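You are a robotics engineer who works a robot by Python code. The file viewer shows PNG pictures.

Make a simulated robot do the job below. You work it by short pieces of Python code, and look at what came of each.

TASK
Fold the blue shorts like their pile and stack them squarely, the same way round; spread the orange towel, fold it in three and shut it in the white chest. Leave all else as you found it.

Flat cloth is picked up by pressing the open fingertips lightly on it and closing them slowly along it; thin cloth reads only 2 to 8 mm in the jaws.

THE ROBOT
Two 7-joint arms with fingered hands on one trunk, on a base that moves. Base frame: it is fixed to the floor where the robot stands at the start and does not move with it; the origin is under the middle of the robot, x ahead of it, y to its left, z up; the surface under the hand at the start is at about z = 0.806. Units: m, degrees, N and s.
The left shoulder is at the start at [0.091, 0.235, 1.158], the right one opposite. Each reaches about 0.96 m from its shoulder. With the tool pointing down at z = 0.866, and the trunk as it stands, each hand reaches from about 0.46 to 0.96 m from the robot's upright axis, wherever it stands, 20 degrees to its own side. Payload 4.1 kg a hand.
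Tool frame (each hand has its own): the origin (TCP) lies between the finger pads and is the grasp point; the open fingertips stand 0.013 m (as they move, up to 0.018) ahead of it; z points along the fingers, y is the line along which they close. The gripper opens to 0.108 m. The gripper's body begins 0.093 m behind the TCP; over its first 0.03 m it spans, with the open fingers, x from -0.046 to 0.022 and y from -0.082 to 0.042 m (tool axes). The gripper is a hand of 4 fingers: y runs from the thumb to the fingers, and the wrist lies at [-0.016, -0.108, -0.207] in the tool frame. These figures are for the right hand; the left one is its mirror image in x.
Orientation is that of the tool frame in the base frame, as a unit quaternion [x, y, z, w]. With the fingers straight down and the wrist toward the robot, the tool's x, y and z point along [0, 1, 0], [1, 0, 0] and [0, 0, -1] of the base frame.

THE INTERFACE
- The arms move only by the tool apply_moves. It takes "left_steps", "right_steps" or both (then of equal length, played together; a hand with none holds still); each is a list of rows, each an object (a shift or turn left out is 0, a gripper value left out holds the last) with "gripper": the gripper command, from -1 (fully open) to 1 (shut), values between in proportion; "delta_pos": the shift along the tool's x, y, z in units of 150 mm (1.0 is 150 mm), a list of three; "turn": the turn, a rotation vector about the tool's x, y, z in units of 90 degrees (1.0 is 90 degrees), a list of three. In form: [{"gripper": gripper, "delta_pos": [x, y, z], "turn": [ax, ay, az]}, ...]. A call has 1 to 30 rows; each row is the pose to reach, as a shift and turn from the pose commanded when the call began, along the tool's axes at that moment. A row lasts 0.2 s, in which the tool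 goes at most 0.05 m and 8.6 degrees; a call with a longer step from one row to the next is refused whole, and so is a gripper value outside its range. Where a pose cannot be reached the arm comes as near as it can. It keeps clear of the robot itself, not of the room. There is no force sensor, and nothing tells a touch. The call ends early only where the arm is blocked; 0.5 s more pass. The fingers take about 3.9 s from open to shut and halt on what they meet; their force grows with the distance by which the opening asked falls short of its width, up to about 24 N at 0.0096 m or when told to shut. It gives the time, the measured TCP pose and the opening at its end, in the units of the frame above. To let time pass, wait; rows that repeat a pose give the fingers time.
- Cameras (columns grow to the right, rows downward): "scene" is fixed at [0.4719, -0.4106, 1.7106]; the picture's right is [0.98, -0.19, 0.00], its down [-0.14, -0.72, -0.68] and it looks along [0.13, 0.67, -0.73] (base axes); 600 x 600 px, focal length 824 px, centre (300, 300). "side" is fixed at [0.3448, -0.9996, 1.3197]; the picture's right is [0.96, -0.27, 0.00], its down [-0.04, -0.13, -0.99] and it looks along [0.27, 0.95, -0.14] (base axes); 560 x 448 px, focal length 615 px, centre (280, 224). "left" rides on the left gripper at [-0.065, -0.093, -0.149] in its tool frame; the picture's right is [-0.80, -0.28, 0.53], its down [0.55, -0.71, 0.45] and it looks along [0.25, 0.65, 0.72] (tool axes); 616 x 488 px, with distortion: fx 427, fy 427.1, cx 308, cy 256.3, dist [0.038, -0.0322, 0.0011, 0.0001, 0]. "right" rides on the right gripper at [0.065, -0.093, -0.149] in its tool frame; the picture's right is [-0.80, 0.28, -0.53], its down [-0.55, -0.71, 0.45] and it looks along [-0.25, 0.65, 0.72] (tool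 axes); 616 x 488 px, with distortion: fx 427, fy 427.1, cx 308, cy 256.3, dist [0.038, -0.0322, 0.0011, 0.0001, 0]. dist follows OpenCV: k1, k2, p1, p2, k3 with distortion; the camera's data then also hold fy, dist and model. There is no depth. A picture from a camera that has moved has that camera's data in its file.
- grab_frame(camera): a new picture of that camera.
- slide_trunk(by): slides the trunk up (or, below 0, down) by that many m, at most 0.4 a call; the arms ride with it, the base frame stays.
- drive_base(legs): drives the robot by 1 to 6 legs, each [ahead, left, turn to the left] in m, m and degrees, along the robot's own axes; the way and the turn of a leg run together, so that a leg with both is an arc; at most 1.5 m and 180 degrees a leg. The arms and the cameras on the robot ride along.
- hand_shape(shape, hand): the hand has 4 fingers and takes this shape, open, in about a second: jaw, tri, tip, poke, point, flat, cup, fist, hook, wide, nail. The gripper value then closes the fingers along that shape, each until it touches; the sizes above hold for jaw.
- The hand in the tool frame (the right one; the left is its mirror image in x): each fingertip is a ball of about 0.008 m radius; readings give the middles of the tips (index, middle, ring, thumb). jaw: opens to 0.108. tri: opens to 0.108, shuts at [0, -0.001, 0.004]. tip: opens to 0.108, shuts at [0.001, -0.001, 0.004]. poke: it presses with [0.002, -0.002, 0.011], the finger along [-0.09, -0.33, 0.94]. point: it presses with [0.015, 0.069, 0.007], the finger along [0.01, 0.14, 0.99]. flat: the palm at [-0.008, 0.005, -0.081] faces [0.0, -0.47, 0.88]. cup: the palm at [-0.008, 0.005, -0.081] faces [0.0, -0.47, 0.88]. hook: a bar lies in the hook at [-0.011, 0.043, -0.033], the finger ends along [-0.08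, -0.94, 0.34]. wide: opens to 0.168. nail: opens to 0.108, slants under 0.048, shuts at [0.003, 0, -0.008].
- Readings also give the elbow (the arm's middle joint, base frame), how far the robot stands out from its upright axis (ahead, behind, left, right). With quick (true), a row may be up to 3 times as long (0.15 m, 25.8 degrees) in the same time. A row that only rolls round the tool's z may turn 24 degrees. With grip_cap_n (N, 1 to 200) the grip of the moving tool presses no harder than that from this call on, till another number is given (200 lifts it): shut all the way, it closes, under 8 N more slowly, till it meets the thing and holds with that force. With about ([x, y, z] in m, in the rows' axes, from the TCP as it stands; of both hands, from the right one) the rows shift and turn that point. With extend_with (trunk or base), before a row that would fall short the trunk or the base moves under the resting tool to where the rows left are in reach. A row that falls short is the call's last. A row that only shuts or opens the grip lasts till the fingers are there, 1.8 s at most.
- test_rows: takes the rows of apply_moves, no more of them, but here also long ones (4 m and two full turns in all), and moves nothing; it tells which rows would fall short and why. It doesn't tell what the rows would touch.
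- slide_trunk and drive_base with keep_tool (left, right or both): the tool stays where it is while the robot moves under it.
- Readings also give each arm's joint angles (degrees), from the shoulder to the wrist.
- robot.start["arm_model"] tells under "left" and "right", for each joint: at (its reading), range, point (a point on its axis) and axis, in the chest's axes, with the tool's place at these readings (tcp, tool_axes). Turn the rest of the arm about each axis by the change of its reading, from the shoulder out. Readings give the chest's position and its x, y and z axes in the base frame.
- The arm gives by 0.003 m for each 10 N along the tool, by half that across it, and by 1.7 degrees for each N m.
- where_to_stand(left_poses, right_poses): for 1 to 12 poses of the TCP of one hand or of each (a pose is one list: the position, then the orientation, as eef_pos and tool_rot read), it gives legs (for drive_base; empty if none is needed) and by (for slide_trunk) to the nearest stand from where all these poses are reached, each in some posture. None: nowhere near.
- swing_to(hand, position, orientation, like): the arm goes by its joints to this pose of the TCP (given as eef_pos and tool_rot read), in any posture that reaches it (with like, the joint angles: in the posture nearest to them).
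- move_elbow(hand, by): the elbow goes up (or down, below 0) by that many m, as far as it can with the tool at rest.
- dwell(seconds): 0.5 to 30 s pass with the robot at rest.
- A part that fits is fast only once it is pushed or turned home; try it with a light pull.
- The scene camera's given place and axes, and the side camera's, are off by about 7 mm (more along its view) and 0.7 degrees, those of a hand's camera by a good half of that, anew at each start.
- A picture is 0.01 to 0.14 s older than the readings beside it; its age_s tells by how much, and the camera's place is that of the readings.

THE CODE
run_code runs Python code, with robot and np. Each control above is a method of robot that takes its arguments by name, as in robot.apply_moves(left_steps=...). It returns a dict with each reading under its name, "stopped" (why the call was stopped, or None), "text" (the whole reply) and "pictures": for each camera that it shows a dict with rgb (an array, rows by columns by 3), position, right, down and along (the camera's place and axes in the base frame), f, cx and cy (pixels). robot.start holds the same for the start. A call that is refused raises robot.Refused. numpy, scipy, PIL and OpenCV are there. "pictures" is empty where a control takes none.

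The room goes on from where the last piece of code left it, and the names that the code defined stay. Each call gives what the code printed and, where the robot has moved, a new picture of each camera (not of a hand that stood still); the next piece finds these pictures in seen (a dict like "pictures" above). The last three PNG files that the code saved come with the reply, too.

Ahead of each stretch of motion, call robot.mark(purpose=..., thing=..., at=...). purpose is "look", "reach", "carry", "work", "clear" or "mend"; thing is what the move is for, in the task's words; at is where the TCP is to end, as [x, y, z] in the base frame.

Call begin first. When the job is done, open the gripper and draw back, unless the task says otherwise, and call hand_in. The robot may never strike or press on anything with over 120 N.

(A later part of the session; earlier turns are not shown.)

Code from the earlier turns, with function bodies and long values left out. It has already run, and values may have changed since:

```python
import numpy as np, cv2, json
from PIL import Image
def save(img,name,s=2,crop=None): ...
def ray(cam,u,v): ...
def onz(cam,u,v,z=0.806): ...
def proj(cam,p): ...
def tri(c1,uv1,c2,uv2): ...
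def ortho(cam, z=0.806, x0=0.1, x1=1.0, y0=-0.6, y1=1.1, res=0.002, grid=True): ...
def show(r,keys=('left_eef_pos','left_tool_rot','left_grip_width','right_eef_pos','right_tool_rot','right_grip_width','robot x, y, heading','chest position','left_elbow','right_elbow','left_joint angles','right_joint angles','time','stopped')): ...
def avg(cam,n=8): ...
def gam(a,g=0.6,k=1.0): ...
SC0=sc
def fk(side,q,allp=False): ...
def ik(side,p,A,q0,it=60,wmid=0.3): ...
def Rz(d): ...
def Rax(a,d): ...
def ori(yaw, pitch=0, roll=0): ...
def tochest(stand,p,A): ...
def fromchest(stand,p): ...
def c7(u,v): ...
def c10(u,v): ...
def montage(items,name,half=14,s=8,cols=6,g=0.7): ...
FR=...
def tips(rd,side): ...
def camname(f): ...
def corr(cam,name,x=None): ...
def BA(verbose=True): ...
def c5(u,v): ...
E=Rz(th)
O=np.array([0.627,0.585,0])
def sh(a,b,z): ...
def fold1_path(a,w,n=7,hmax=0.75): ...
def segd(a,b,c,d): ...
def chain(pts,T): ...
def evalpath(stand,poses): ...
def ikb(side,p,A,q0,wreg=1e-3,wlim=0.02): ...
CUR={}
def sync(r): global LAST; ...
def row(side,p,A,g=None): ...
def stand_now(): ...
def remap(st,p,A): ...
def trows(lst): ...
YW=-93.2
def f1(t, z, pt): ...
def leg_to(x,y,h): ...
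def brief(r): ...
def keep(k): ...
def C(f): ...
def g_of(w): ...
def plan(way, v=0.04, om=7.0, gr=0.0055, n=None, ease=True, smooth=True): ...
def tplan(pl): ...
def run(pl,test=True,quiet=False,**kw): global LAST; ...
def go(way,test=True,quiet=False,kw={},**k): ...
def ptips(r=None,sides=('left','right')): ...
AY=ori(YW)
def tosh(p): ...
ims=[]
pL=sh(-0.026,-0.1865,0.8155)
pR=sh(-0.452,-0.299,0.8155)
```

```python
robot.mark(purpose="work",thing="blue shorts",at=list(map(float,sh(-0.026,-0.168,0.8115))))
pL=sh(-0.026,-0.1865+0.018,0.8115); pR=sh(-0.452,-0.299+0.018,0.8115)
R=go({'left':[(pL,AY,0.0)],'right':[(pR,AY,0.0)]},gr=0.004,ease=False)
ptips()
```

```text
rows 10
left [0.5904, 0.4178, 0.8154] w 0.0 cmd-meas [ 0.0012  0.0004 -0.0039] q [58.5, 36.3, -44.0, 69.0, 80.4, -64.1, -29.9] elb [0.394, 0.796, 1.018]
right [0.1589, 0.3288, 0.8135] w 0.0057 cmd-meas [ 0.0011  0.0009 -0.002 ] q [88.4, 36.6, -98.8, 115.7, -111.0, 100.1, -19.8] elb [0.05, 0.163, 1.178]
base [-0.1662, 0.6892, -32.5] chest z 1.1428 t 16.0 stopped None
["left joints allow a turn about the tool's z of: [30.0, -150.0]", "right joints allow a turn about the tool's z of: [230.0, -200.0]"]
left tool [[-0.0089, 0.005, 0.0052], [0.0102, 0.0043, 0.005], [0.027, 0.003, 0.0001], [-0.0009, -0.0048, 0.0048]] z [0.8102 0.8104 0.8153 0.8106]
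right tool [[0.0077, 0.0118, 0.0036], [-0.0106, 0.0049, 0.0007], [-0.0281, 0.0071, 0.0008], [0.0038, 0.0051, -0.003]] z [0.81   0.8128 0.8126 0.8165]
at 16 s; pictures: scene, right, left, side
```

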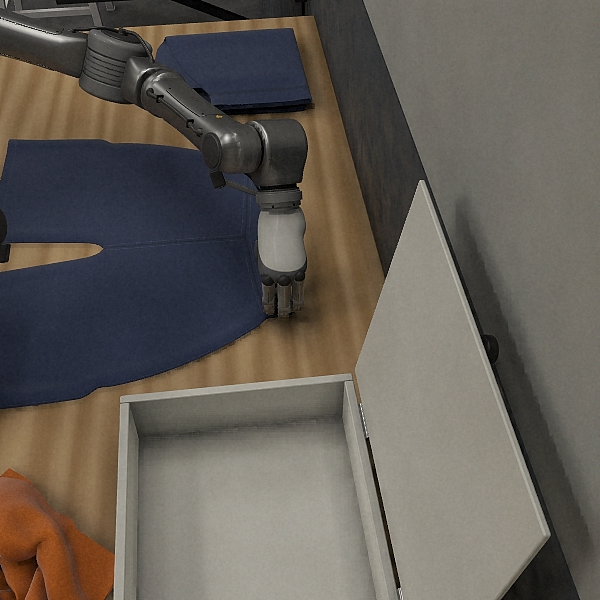

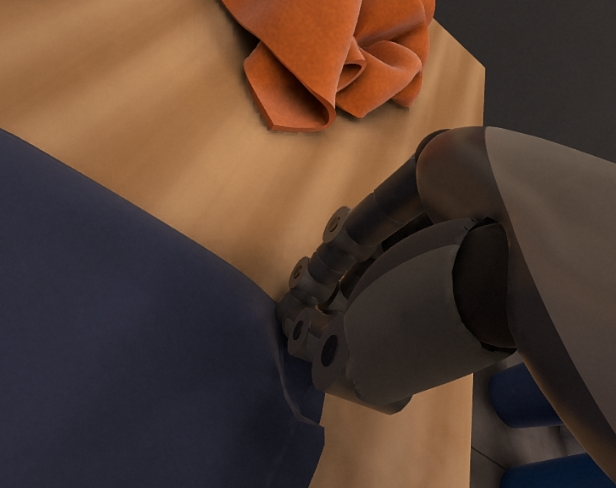

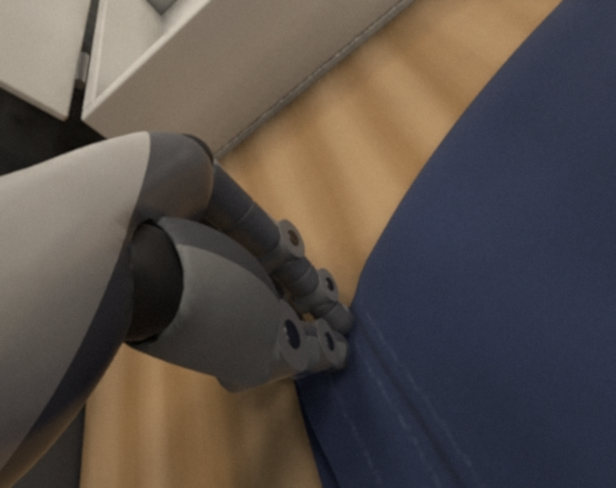

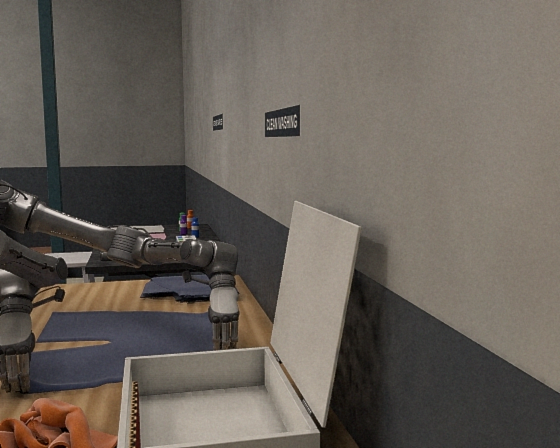

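```python
def zoomh(box=(200,200,440,488),s=3,g=0.5,name='z.png',fresh=True,k=1.15):
    ims=[]
    for c in ('left','right'):
        im=(avg(c,4) if fresh else seen[c])['rgb']
        b=box if c=='right' else (616-box[2],box[1],616-box[0],box[3])
        ims.append(cv2.resize(gam(im[b[1]:b[3],b[0]:b[2]],g,k),None,fx=s,fy=s,interpolation=cv2.INTER_CUBIC))
    Image.fromarray(np.hstack(ims)).save(name)
zoomh()
save(gam(avg('side',4)['rgb'],0.6,1.1),'s.png',5,(0,290,270,420))
```

```text
at 17 s; pictures: z.png, s.png
```

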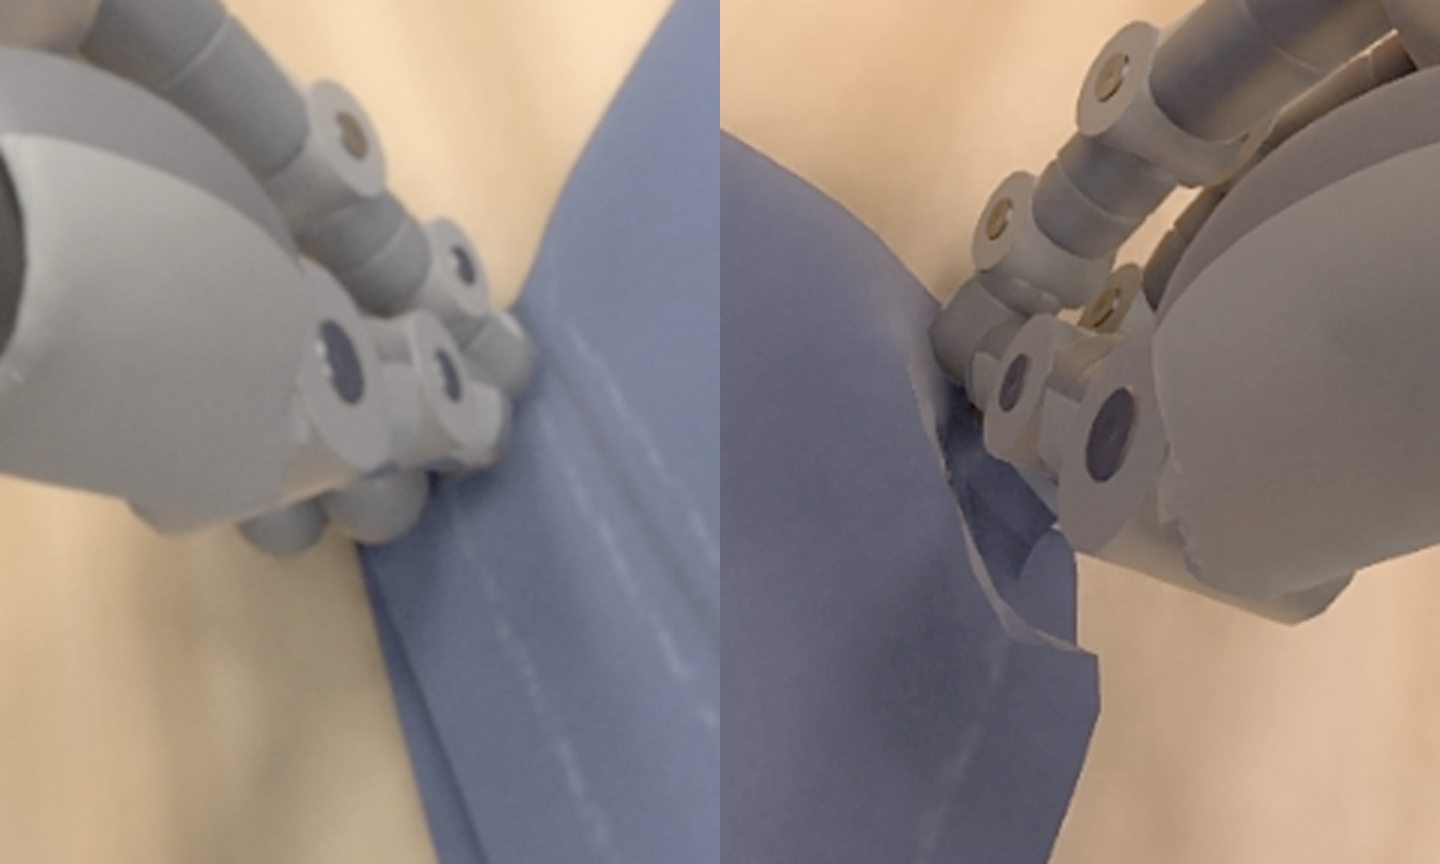

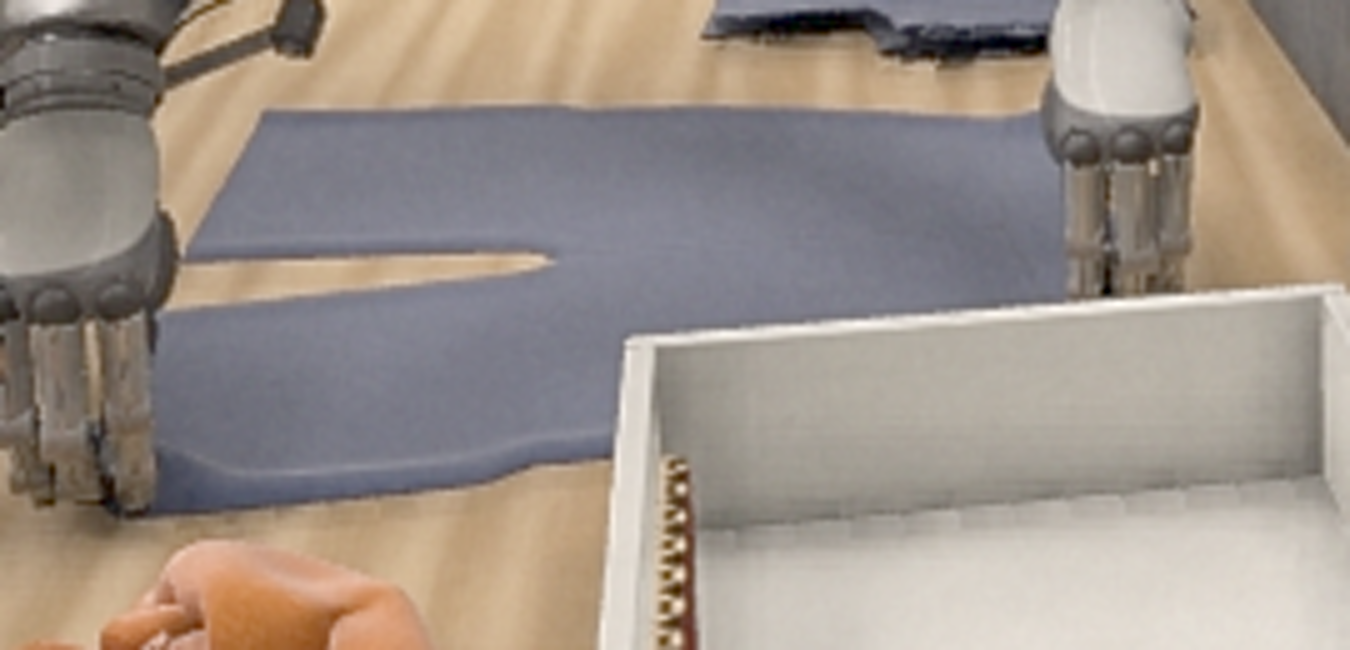

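```python
def osc(x0,x1,y0,y1,res=0.001,z=0.805,cam='scene',g=0.6,n=4,grid=True):
    return gam(ortho(corr(avg(cam,n),cam),z,x0,x1,y0,y1,res,grid),g,1.1)
a=gam(ortho(corr(SC0,'scene'),0.805,0.15,0.72,0.25,0.97,0.001),0.6,1.1); b=osc(0.15,0.72,0.25,0.97)
Image.fromarray(np.hstack([a,b])).save('a.png')
Image.fromarray(np.hstack([gam(ortho(C('l4'),0.805,0.48,0.66,0.33,0.5,0.0003),0.5,1.1),osc(0.48,0.66,0.33,0.5,0.0003,cam='left',g=0.5)])).save('b.png')
```

```text
at 17 s; pictures: a.png, b.png
```

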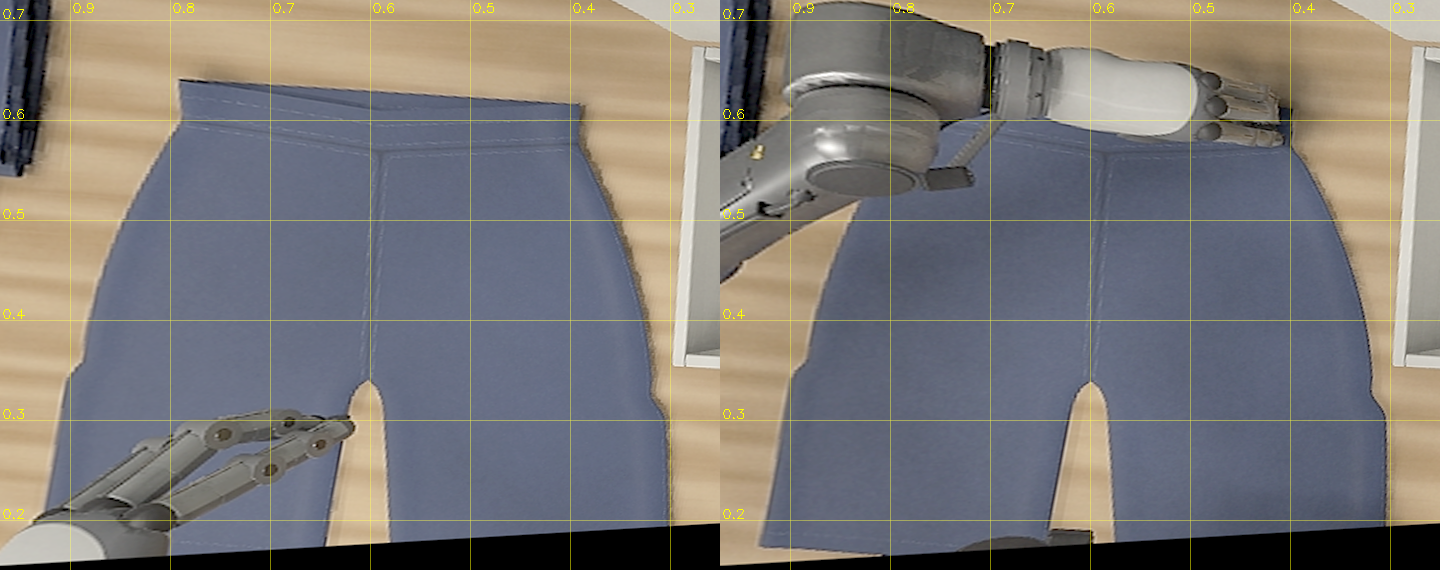

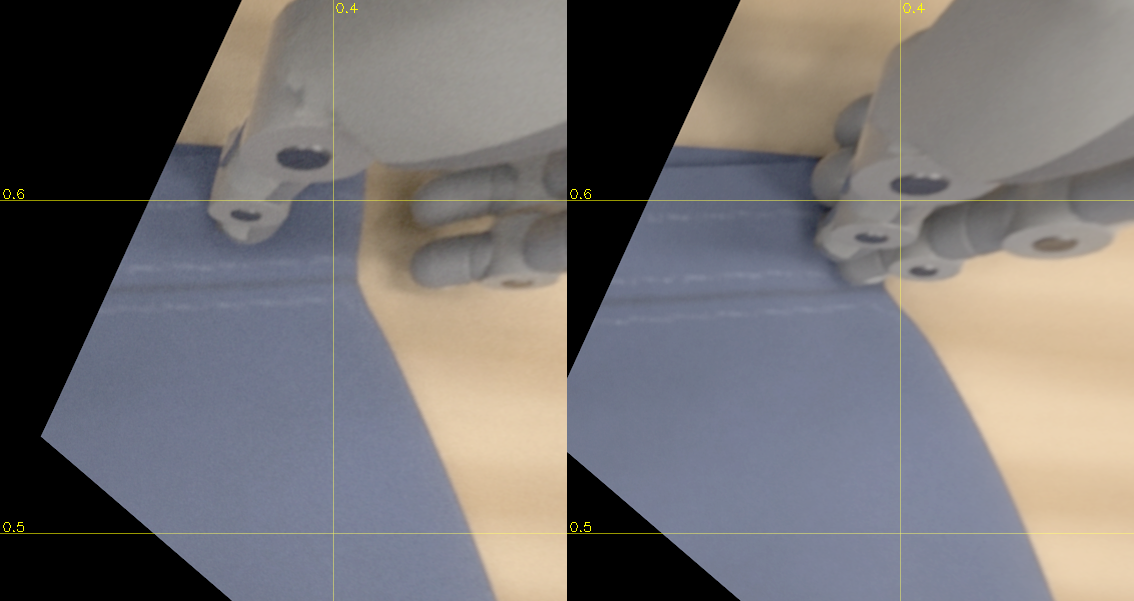

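```python
pL=sh(-0.034,-0.136,0.828); pR=sh(-0.452,-0.265,0.85)
robot.mark(purpose="mend",thing="blue shorts",at=list(map(float,pL)))
R=go({'left':[(CUR['left'][0]+[0,0,0.016],AY,0.008),(pL,AY,0.072)],'right':[(CUR['right'][0]+[0,0.002,0.008],AY,0.0),(pR,AY,0.0)]},v=0.012)
ptips(); zoomh()
```

```text
rows 15
left [0.5847, 0.4508, 0.8291] w 0.0496 cmd-meas [ 0.0008  0.0003 -0.0011] q [56.1, 41.8, -43.7, 77.1, 81.8, -64.8, -27.0] elb [0.399, 0.836, 1.022]
right [0.1601, 0.3454, 0.8506] w 0.0 cmd-meas [ 0.0008  0.0002 -0.0006] q [94.9, 35.8, -99.6, 117.4, -104.6, 99.0, -17.8] elb [0.061, 0.178, 1.219]
base [-0.1662, 0.6892, -32.4] chest z 1.1436 t 20.3 stopped None
["left joints allow a turn about the tool's z of: [40.0, -140.0]", "right joints allow a turn about the tool's z of: [220.0, -200.0]"]
left tool [[-0.009, 0.0339, 0.0043], [0.0107, 0.0348, 0.0045], [0.0275, 0.0349, -0.0001], [0.0037, -0.0342, 0.0024]] z [0.8248 0.8246 0.8291 0.8267]
right tool [[0.01, 0.0131, 0.0054], [-0.0104, -0.0013, -0.0003], [-0.0268, 0.0042, 0.0], [0.004, 0.0083, -0.0021]] z [0.8452 0.8509 0.8506 0.8527]
at 21 s; pictures: scene, right, left, side, z.png
```

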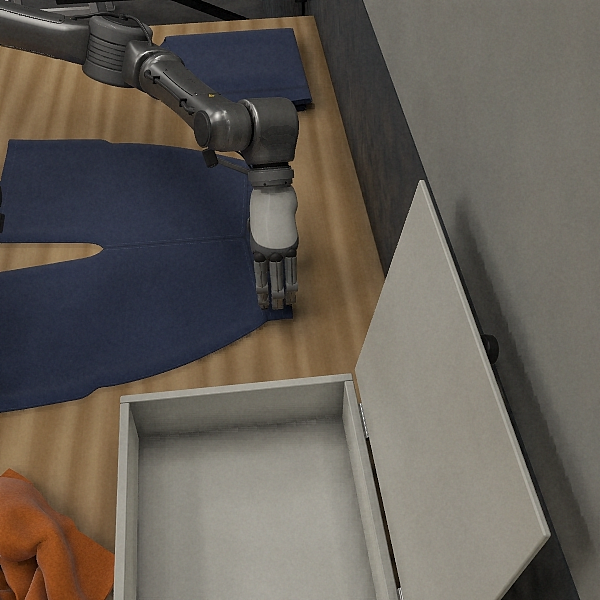

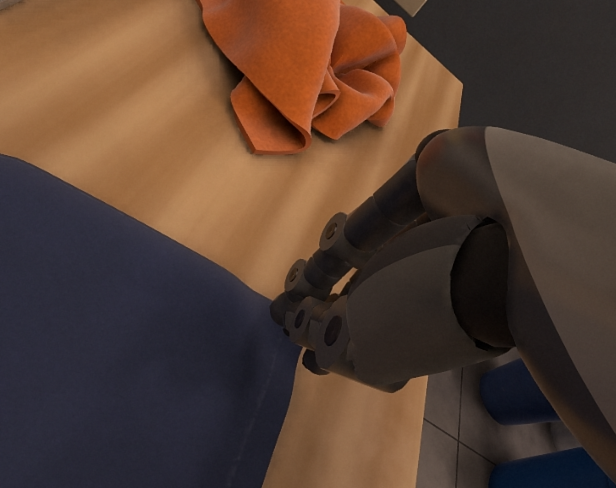

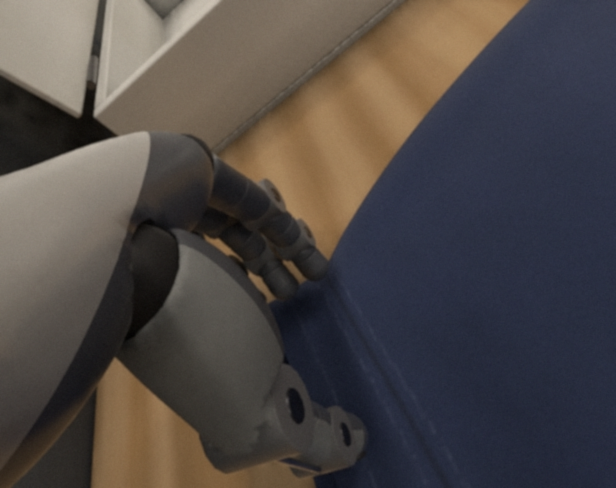

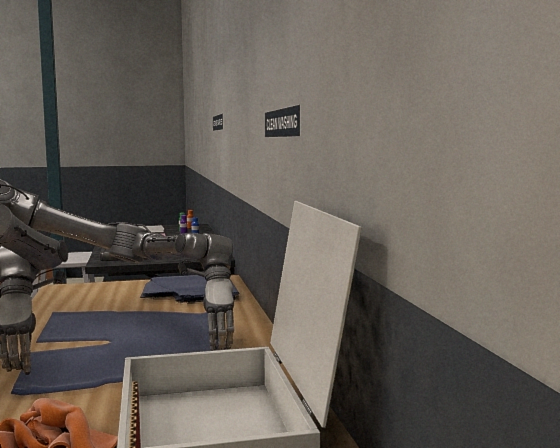

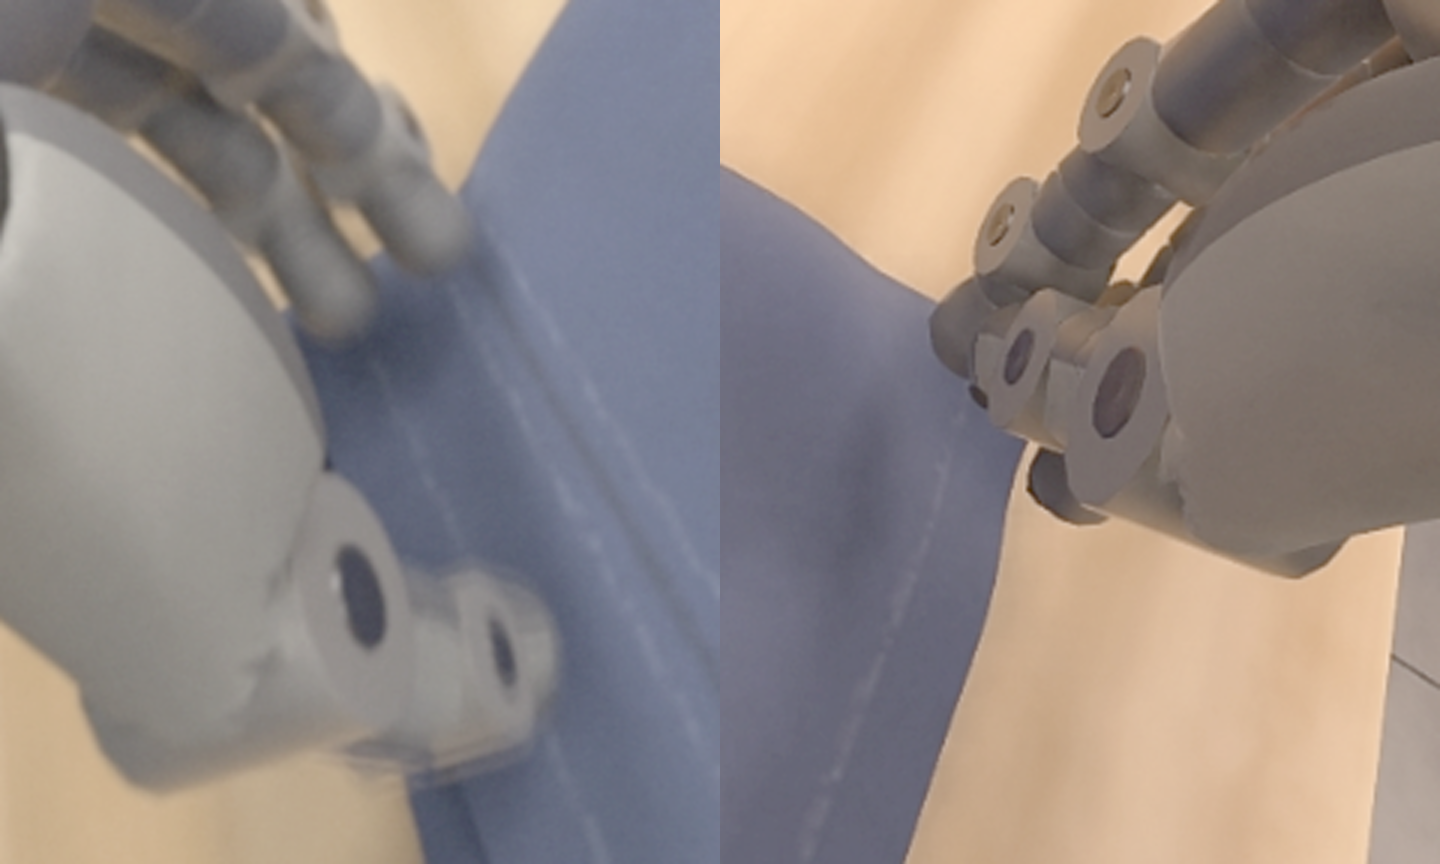

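```python
pL=sh(-0.034,-0.133,0.8125); pR=sh(-0.446,-0.2465,0.8125)
robot.mark(purpose="mend",thing="blue shorts",at=list(map(float,pR)))
R=go({'left':[(pL+[0,0,0.015],AY,0.085),(pL+[0,0,0.012],AY,0.085),(pL,AY,0.085)],'right':[(pR+[0,0,0.024],AY,0.085),(pR+[0,0,0.012],AY,0.085),(pR,AY,0.085)]},v=0.005,gr=0.006)
ptips()
```

```text
rows 21
left [0.5845, 0.4546, 0.8145] w 0.0856 cmd-meas [ 0.0011 -0.0005 -0.002 ] q [54.9, 41.5, -43.8, 76.6, 81.3, -63.8, -28.0] elb [0.396, 0.838, 1.015]
right [0.1674, 0.364, 0.8143] w 0.0861 cmd-meas [ 0.0005 -0.0002 -0.0018] q [91.8, 30.4, -101.1, 113.6, -107.0, 98.5, -15.6] elb [0.082, 0.197, 1.188]
base [-0.1662, 0.6892, -32.4] chest z 1.1437 t 25.3 stopped None
["left joints allow a turn about the tool's z of: [40.0, -170.0]", "right joints allow a turn about the tool's z of: [220.0, -210.0]"]
left tool [[-0.0085, 0.0494, 0.0043], [0.0101, 0.05, 0.0044], [0.0278, 0.0501, 0.0008], [0.0064, -0.0502, 0.0032]] z [0.8102 0.8101 0.8137 0.8113]
right tool [[0.0084, 0.0497, 0.0038], [-0.0093, 0.0499, 0.0043], [-0.0277, 0.0503, -0.0004], [-0.0058, -0.05, 0.0029]] z [0.8108 0.8103 0.815  0.8111]
at 25 s; pictures: scene, right, left, side
```

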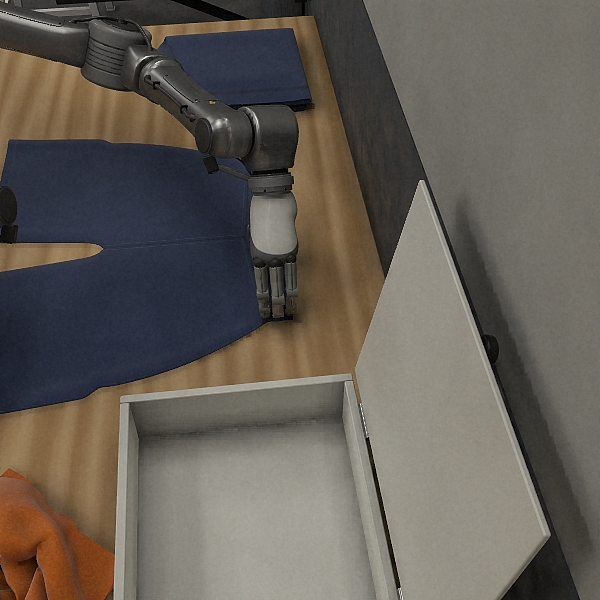

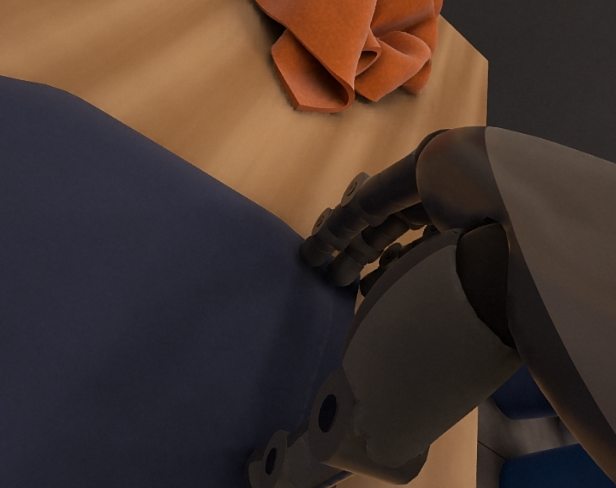

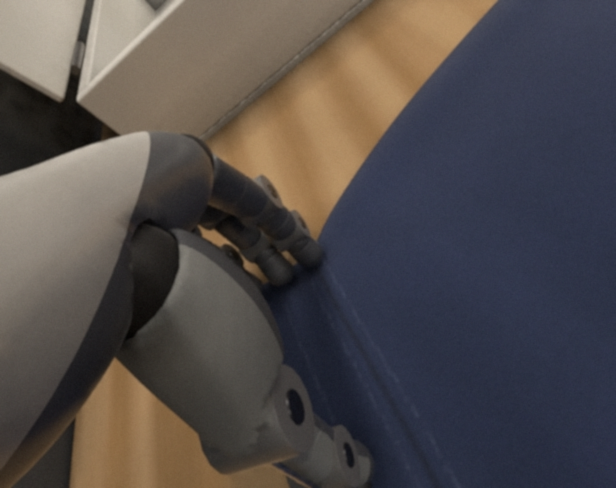

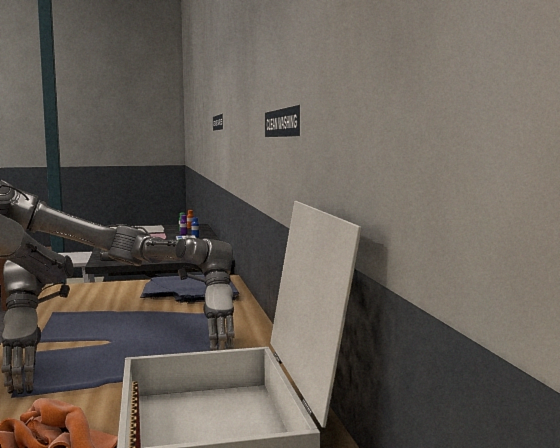

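```python
pL=sh(-0.034,-0.133+0.027,0.8120); pR=sh(-0.446,-0.2465+0.027,0.8120)
robot.mark(purpose="work",thing="blue shorts",at=list(map(float,pR)))
R=go({'left':[(pL,AY,0.025)],'right':[(pR,AY,0.025)]},gr=0.0045,ease=False)
ptips(); zoomh()
```

```text
rows 14
left [0.5863, 0.4811, 0.8143] w 0.0238 cmd-meas [ 0.0008 -0.     -0.0023] q [52.7, 44.4, -42.5, 79.5, 82.4, -64.1, -28.7] elb [0.395, 0.862, 1.013]
right [0.1684, 0.391, 0.8141] w 0.0246 cmd-meas [ 0.001  -0.0003 -0.0021] q [91.8, 26.6, -99.9, 112.7, -105.5, 100.0, -13.0] elb [0.098, 0.216, 1.181]
base [-0.1662, 0.6892, -32.4] chest z 1.1436 t 28.6 stopped None
["left joints allow a turn about the tool's z of: [50.0, -140.0]", "right joints allow a turn about the tool's z of: [220.0, -220.0]"]
left tool [[-0.0078, 0.0188, 0.0039], [0.0095, 0.0198, 0.0048], [0.0283, 0.0175, 0.0017], [-0.0005, -0.0147, 0.003]] z [0.8104 0.8095 0.8126 0.8113]
right tool [[0.0092, 0.0173, 0.0028], [-0.0092, 0.0198, 0.0033], [-0.0273, 0.0155, 0.0015], [0.0006, -0.0161, 0.0018]] z [0.8114 0.8109 0.8126 0.8122]
at 29 s; pictures: scene, right, left, side, z.png
```

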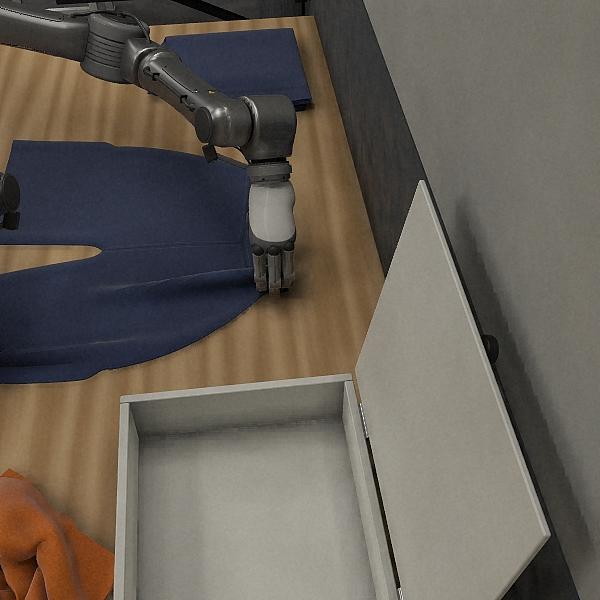

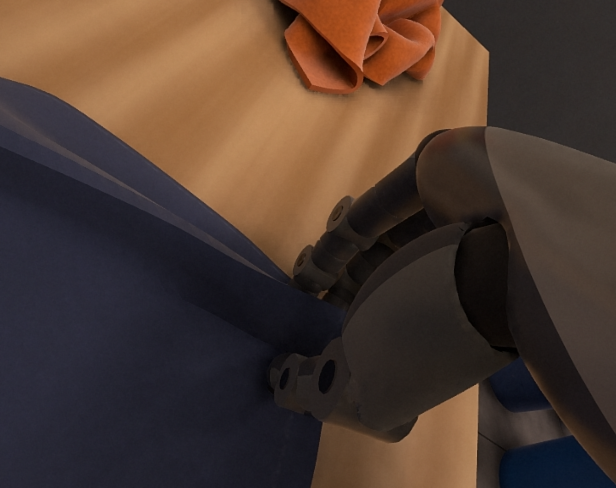

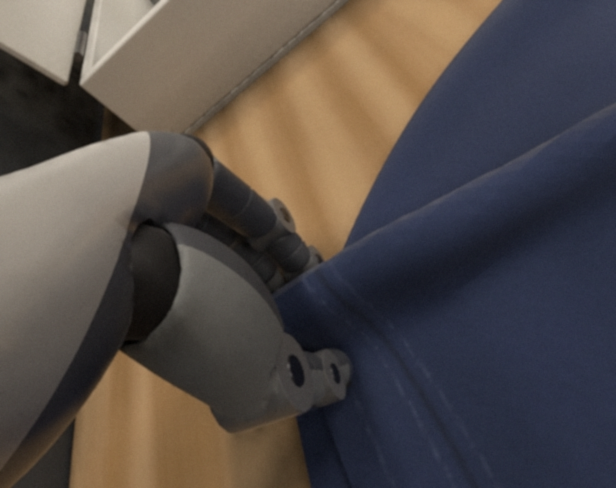

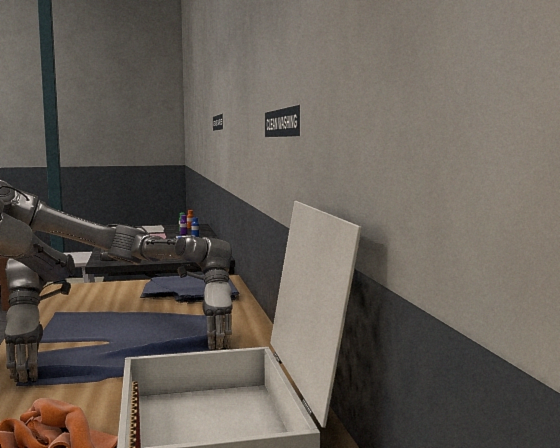

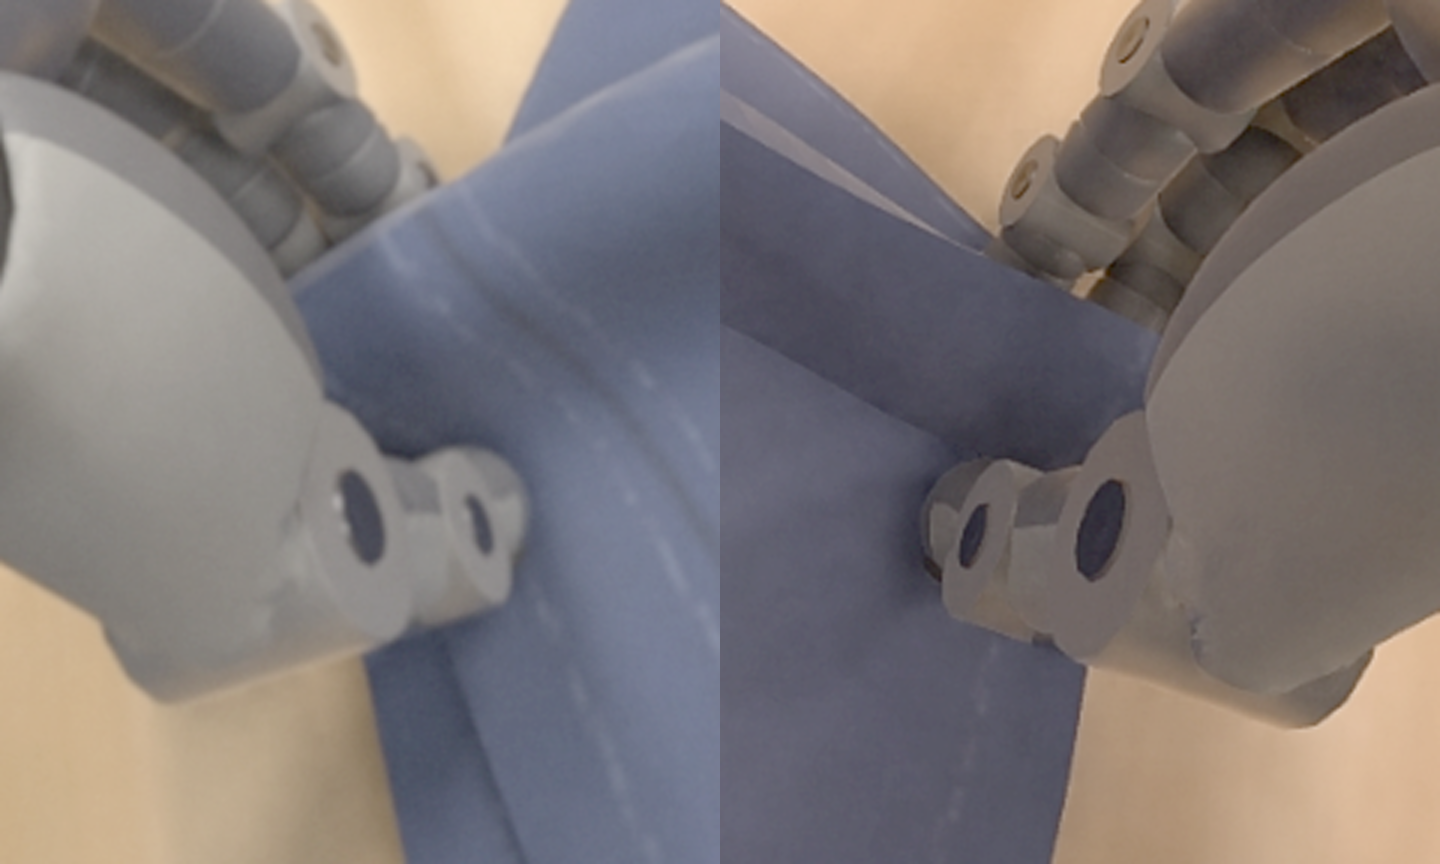

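```python
pL=sh(-0.034,-0.133+0.038,0.8130); pR=sh(-0.446,-0.2465+0.038,0.8130)
robot.mark(purpose="work",thing="blue shorts",at=list(map(float,pR)))
R=go({'left':[(pL,AY,0.0)],'right':[(pR,AY,0.0)]},gr=0.0045,ease=False,kw=dict(grip_cap_n=14))
ptips(); zoomh()
```

```text
rows 6
left [0.5871, 0.4921, 0.8142] w 0.0151 cmd-meas [ 0.0006 -0.0001 -0.0012] q [51.8, 45.7, -42.0, 80.8, 82.8, -64.4, -28.9] elb [0.394, 0.872, 1.013]
right [0.1694, 0.4014, 0.814] w 0.0115 cmd-meas [ 0.0007  0.0003 -0.001 ] q [93.5, 24.7, -101.2, 112.2, -103.8, 98.6, -11.5] elb [0.106, 0.229, 1.188]
base [-0.1662, 0.6892, -32.4] chest z 1.1431 t 30.4 stopped None
["left joints allow a turn about the tool's z of: [50.0, -190.0]", "right joints allow a turn about the tool's z of: [220.0, -230.0]"]
left tool [[-0.0081, 0.0144, 0.0029], [0.0086, 0.0145, 0.0023], [0.027, 0.012, 0.0011], [-0.002, -0.0043, 0.0013]] z [0.8113 0.8119 0.813  0.8129]
right tool [[0.0081, 0.0122, 0.003], [-0.0094, 0.0127, 0.0033], [-0.0272, 0.0105, 0.0005], [0.0018, -0.0055, 0.0015]] z [0.8111 0.8107 0.8135 0.8125]
at 31 s; pictures: scene, right, left, side, z.png
```

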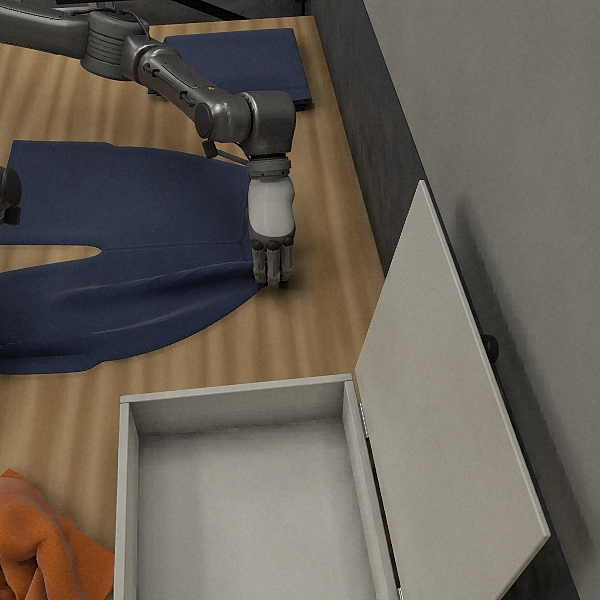

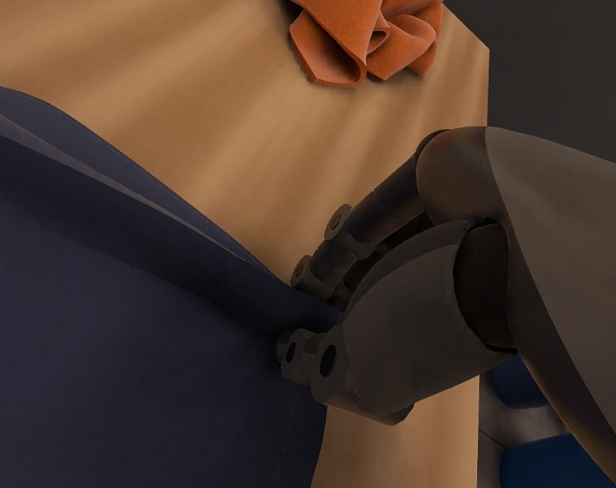

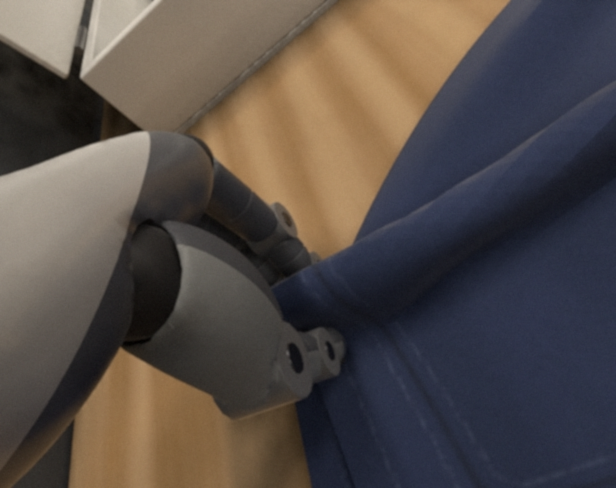

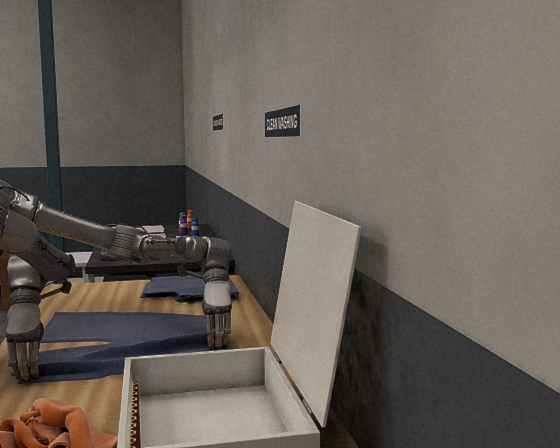

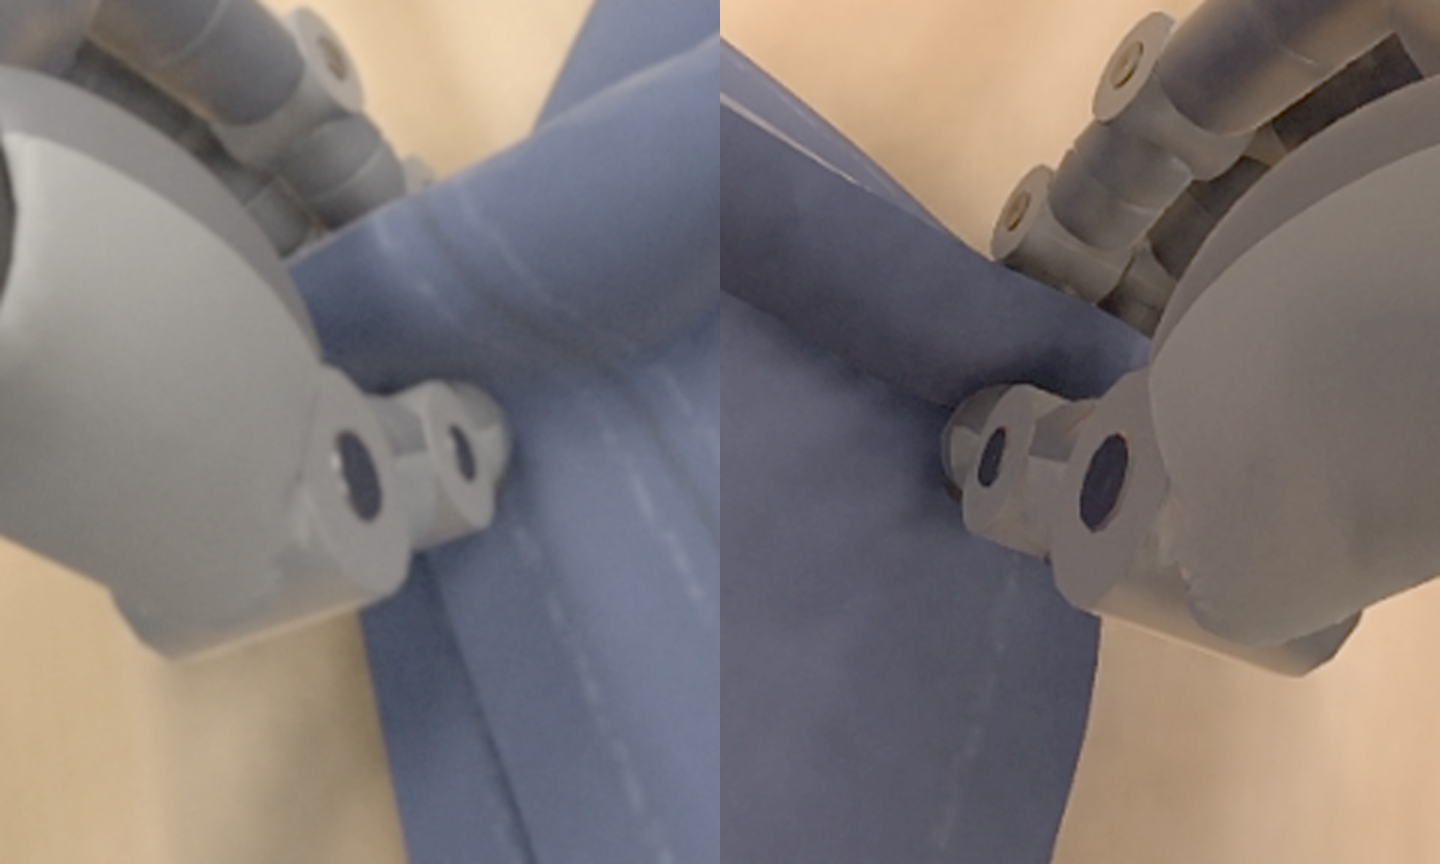

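```python
Image.fromarray(osc(0.15,0.72,0.25,0.97,0.0008)).save('a.png')
def f1b(ang,pt,k=0.9,b0=-0.005):
    # ang 0..180 round the centre line
    out={}
    for s,a,w in (('left',-0.034,0.092),('right',-0.446,0.204)):
        r_=w*(1-(1-k)*np.sin(np.radians(ang)))
        out[s]=(sh(a,b0-r_*np.cos(np.radians(ang)),0.814+0.012*ang/180+r_*np.sin(np.radians(ang))),ori(YW,pt))
    return out
a=stand_now()
for ang in (45,60,75,90): print(ang,trows([(a,f1b(20,0)),(a,f1b(ang,ang/9))])[:160])
for b in [(-0.16,1.0,-32,0),(-0.16,0.95,-32,0),(-0.14,1.0,-35,0),(-0.14,0.95,-28,0),(-0.14,0.92,-25,0),(-0.16,1.02,-38,0)]:
    print(b,trows([(a,f1b(60,5)),(b,f1b(60,5)),(b,f1b(90,10)),(b,f1b(135,20)),(b,f1b(180,30)),(b,{s:(v[0]+[0,0.09,0.02],v[1]) for s,v in f1b(180,30).items()})])[:200])
```

```text
45 every row is in reach
60 every row is in reach
75 every row is in reach
90 every row is in reach
(-0.16, 1.0, -32, 0) left hand would fall short: row 2, 3 (row 2: the arm is stretched; short by 0.034 m and 0.0 degrees; another posture of the arm reaches the last pose; with extend_with the robot looks for a place from
(-0.16, 0.95, -32, 0) right hand would fall short: row 5, 6 (row 5: the arm would meet the robot's body; short by 0.011 m and 1.0 degrees; no clear posture reaches the last pose from here; it does with the base 0.0 m ahead
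(-0.14, 1.0, -35, 0) right hand would fall short: row 6 (row 6: the arm would meet the robot's body; short by 0.069 m and 0.0 degrees; no clear posture reaches the last pose from here; it does with the base 0.0 m ahead an
(-0.14, 0.95, -28, 0) right hand would fall short: row 6 (row 6: the arm would meet the robot's body; short by 0.073 m and 0.0 degrees; no clear posture reaches the last pose from here; it does with the base 0.0 m ahead an
(-0.14, 0.92, -25, 0) right hand would fall short: row 6 (row 6: the arm would meet the robot's body; short by 0.084 m and 0.0 degrees; no clear posture reaches the last pose from here; it does with the base 0.0 m ahead an
(-0.16, 1.02, -38, 0) left hand would fall short: row 2 (row 2: the arm is stretched; short by 0.014 m and 0.0 degrees; another posture of the arm reaches the last pose; with extend_with the robot looks for a place from wh
at 31 s; pictures: scene, side, a.png
```

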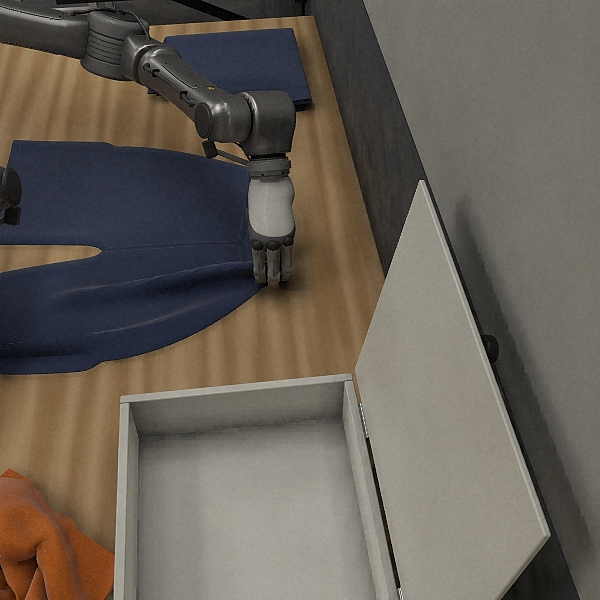

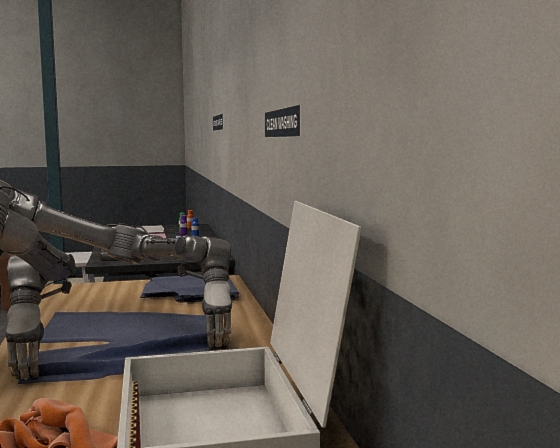

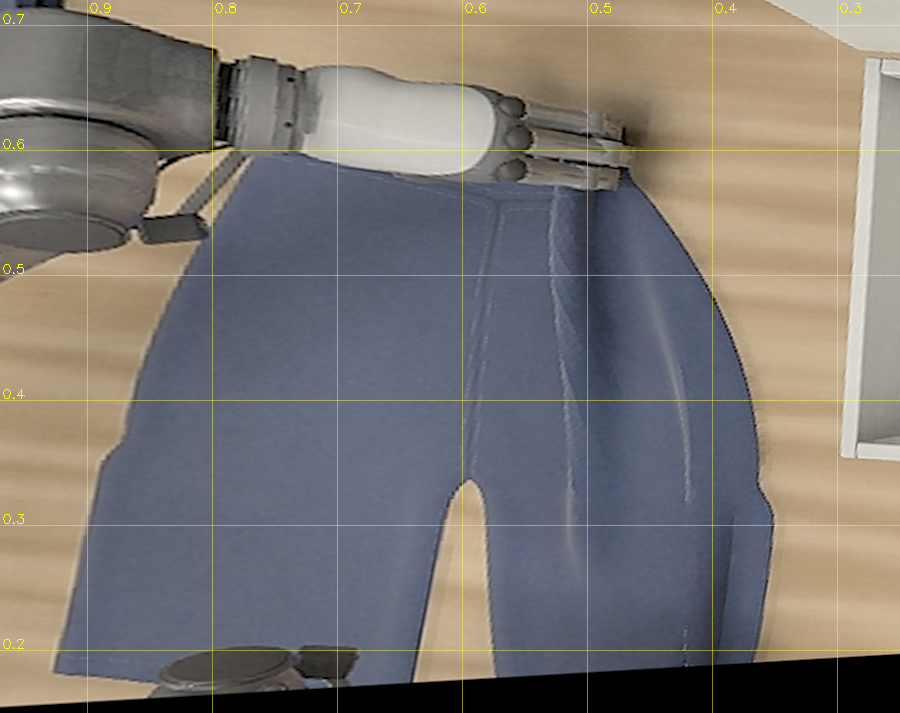

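```python
th=-5.5; E=Rz(th); O=np.array([0.6237,0.5685,0]); YW=-95
def f1b(ang,pt,k=0.9):
    out={}
    for s,a,w in (('left',-0.030,0.083),('right',-0.438,0.207)):
        r_=w*(1-(1-k)*np.sin(np.radians(ang)))
        out[s]=(sh(a,-r_*np.cos(np.radians(ang)),0.814+0.012*ang/180+r_*np.sin(np.radians(ang))),ori(YW,pt))
    return out
def ways(lst,w=None): return {s:[(d[s][0],d[s][1],w) for d in lst] for s in lst[0]}
a=stand_now()
for b in [(-0.15,1.0,-32,0),(-0.14,1.0,-32,0),(-0.14,1.02,-33,0)]:
    print(b,trows([(a,f1b(95,15)),(b,f1b(95,15)),(b,f1b(135,22)),(b,f1b(180,30)),(b,{s:(v[0]+[0,0.07,0.02],v[1]) for s,v in f1b(180,30).items()})])[:200])
robot.mark(purpose="work",thing="blue shorts",at=list(map(float,f1b(95,15)['right'][0])))
R=go(ways([f1b(20,0),f1b(45,4),f1b(70,10),f1b(95,15)]),v=0.025)
ptips()
```

```text
(-0.15, 1.0, -32, 0) right hand would fall short: row 1, 5 (row 1: the arm would meet the robot's body; short by 0.032 m and 2.0 degrees; no clear posture reaches the last pose from here; it does with the base 0.0 m ahead
(-0.14, 1.0, -32, 0) right hand would fall short: row 1, 5 (row 1: the arm would meet the robot's body; short by 0.032 m and 2.0 degrees; no clear posture reaches the last pose from here; it does with the base 0.0 m ahead
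(-0.14, 1.02, -33, 0) right hand would fall short: row 1, 5 (row 1: the arm would meet the robot's body; short by 0.032 m and 2.0 degrees; the last pose is in reach with the trunk moved by -0.35 m; with extend_with the rob
NOT RUN: right hand would fall short: row 14, 15 (row 14: the arm would meet the robot's body; short by 0.017 m and 1.0 degrees; the last pose is in reach with the trunk moved by 0.15 m; with extend_with the robot looks for a place from which the rows are in reach)
left tool [[-0.0081, 0.0144, 0.0029], [0.0086, 0.0145, 0.0023], [0.027, 0.012, 0.0011], [-0.002, -0.0043, 0.0013]] z [0.8113 0.8119 0.813  0.8129]
right tool [[0.0081, 0.0122, 0.003], [-0.0094, 0.0127, 0.0033], [-0.0272, 0.0105, 0.0005], [0.0018, -0.0055, 0.0015]] z [0.8111 0.8107 0.8135 0.8125]
at 31 s; pictures: scene, side
```

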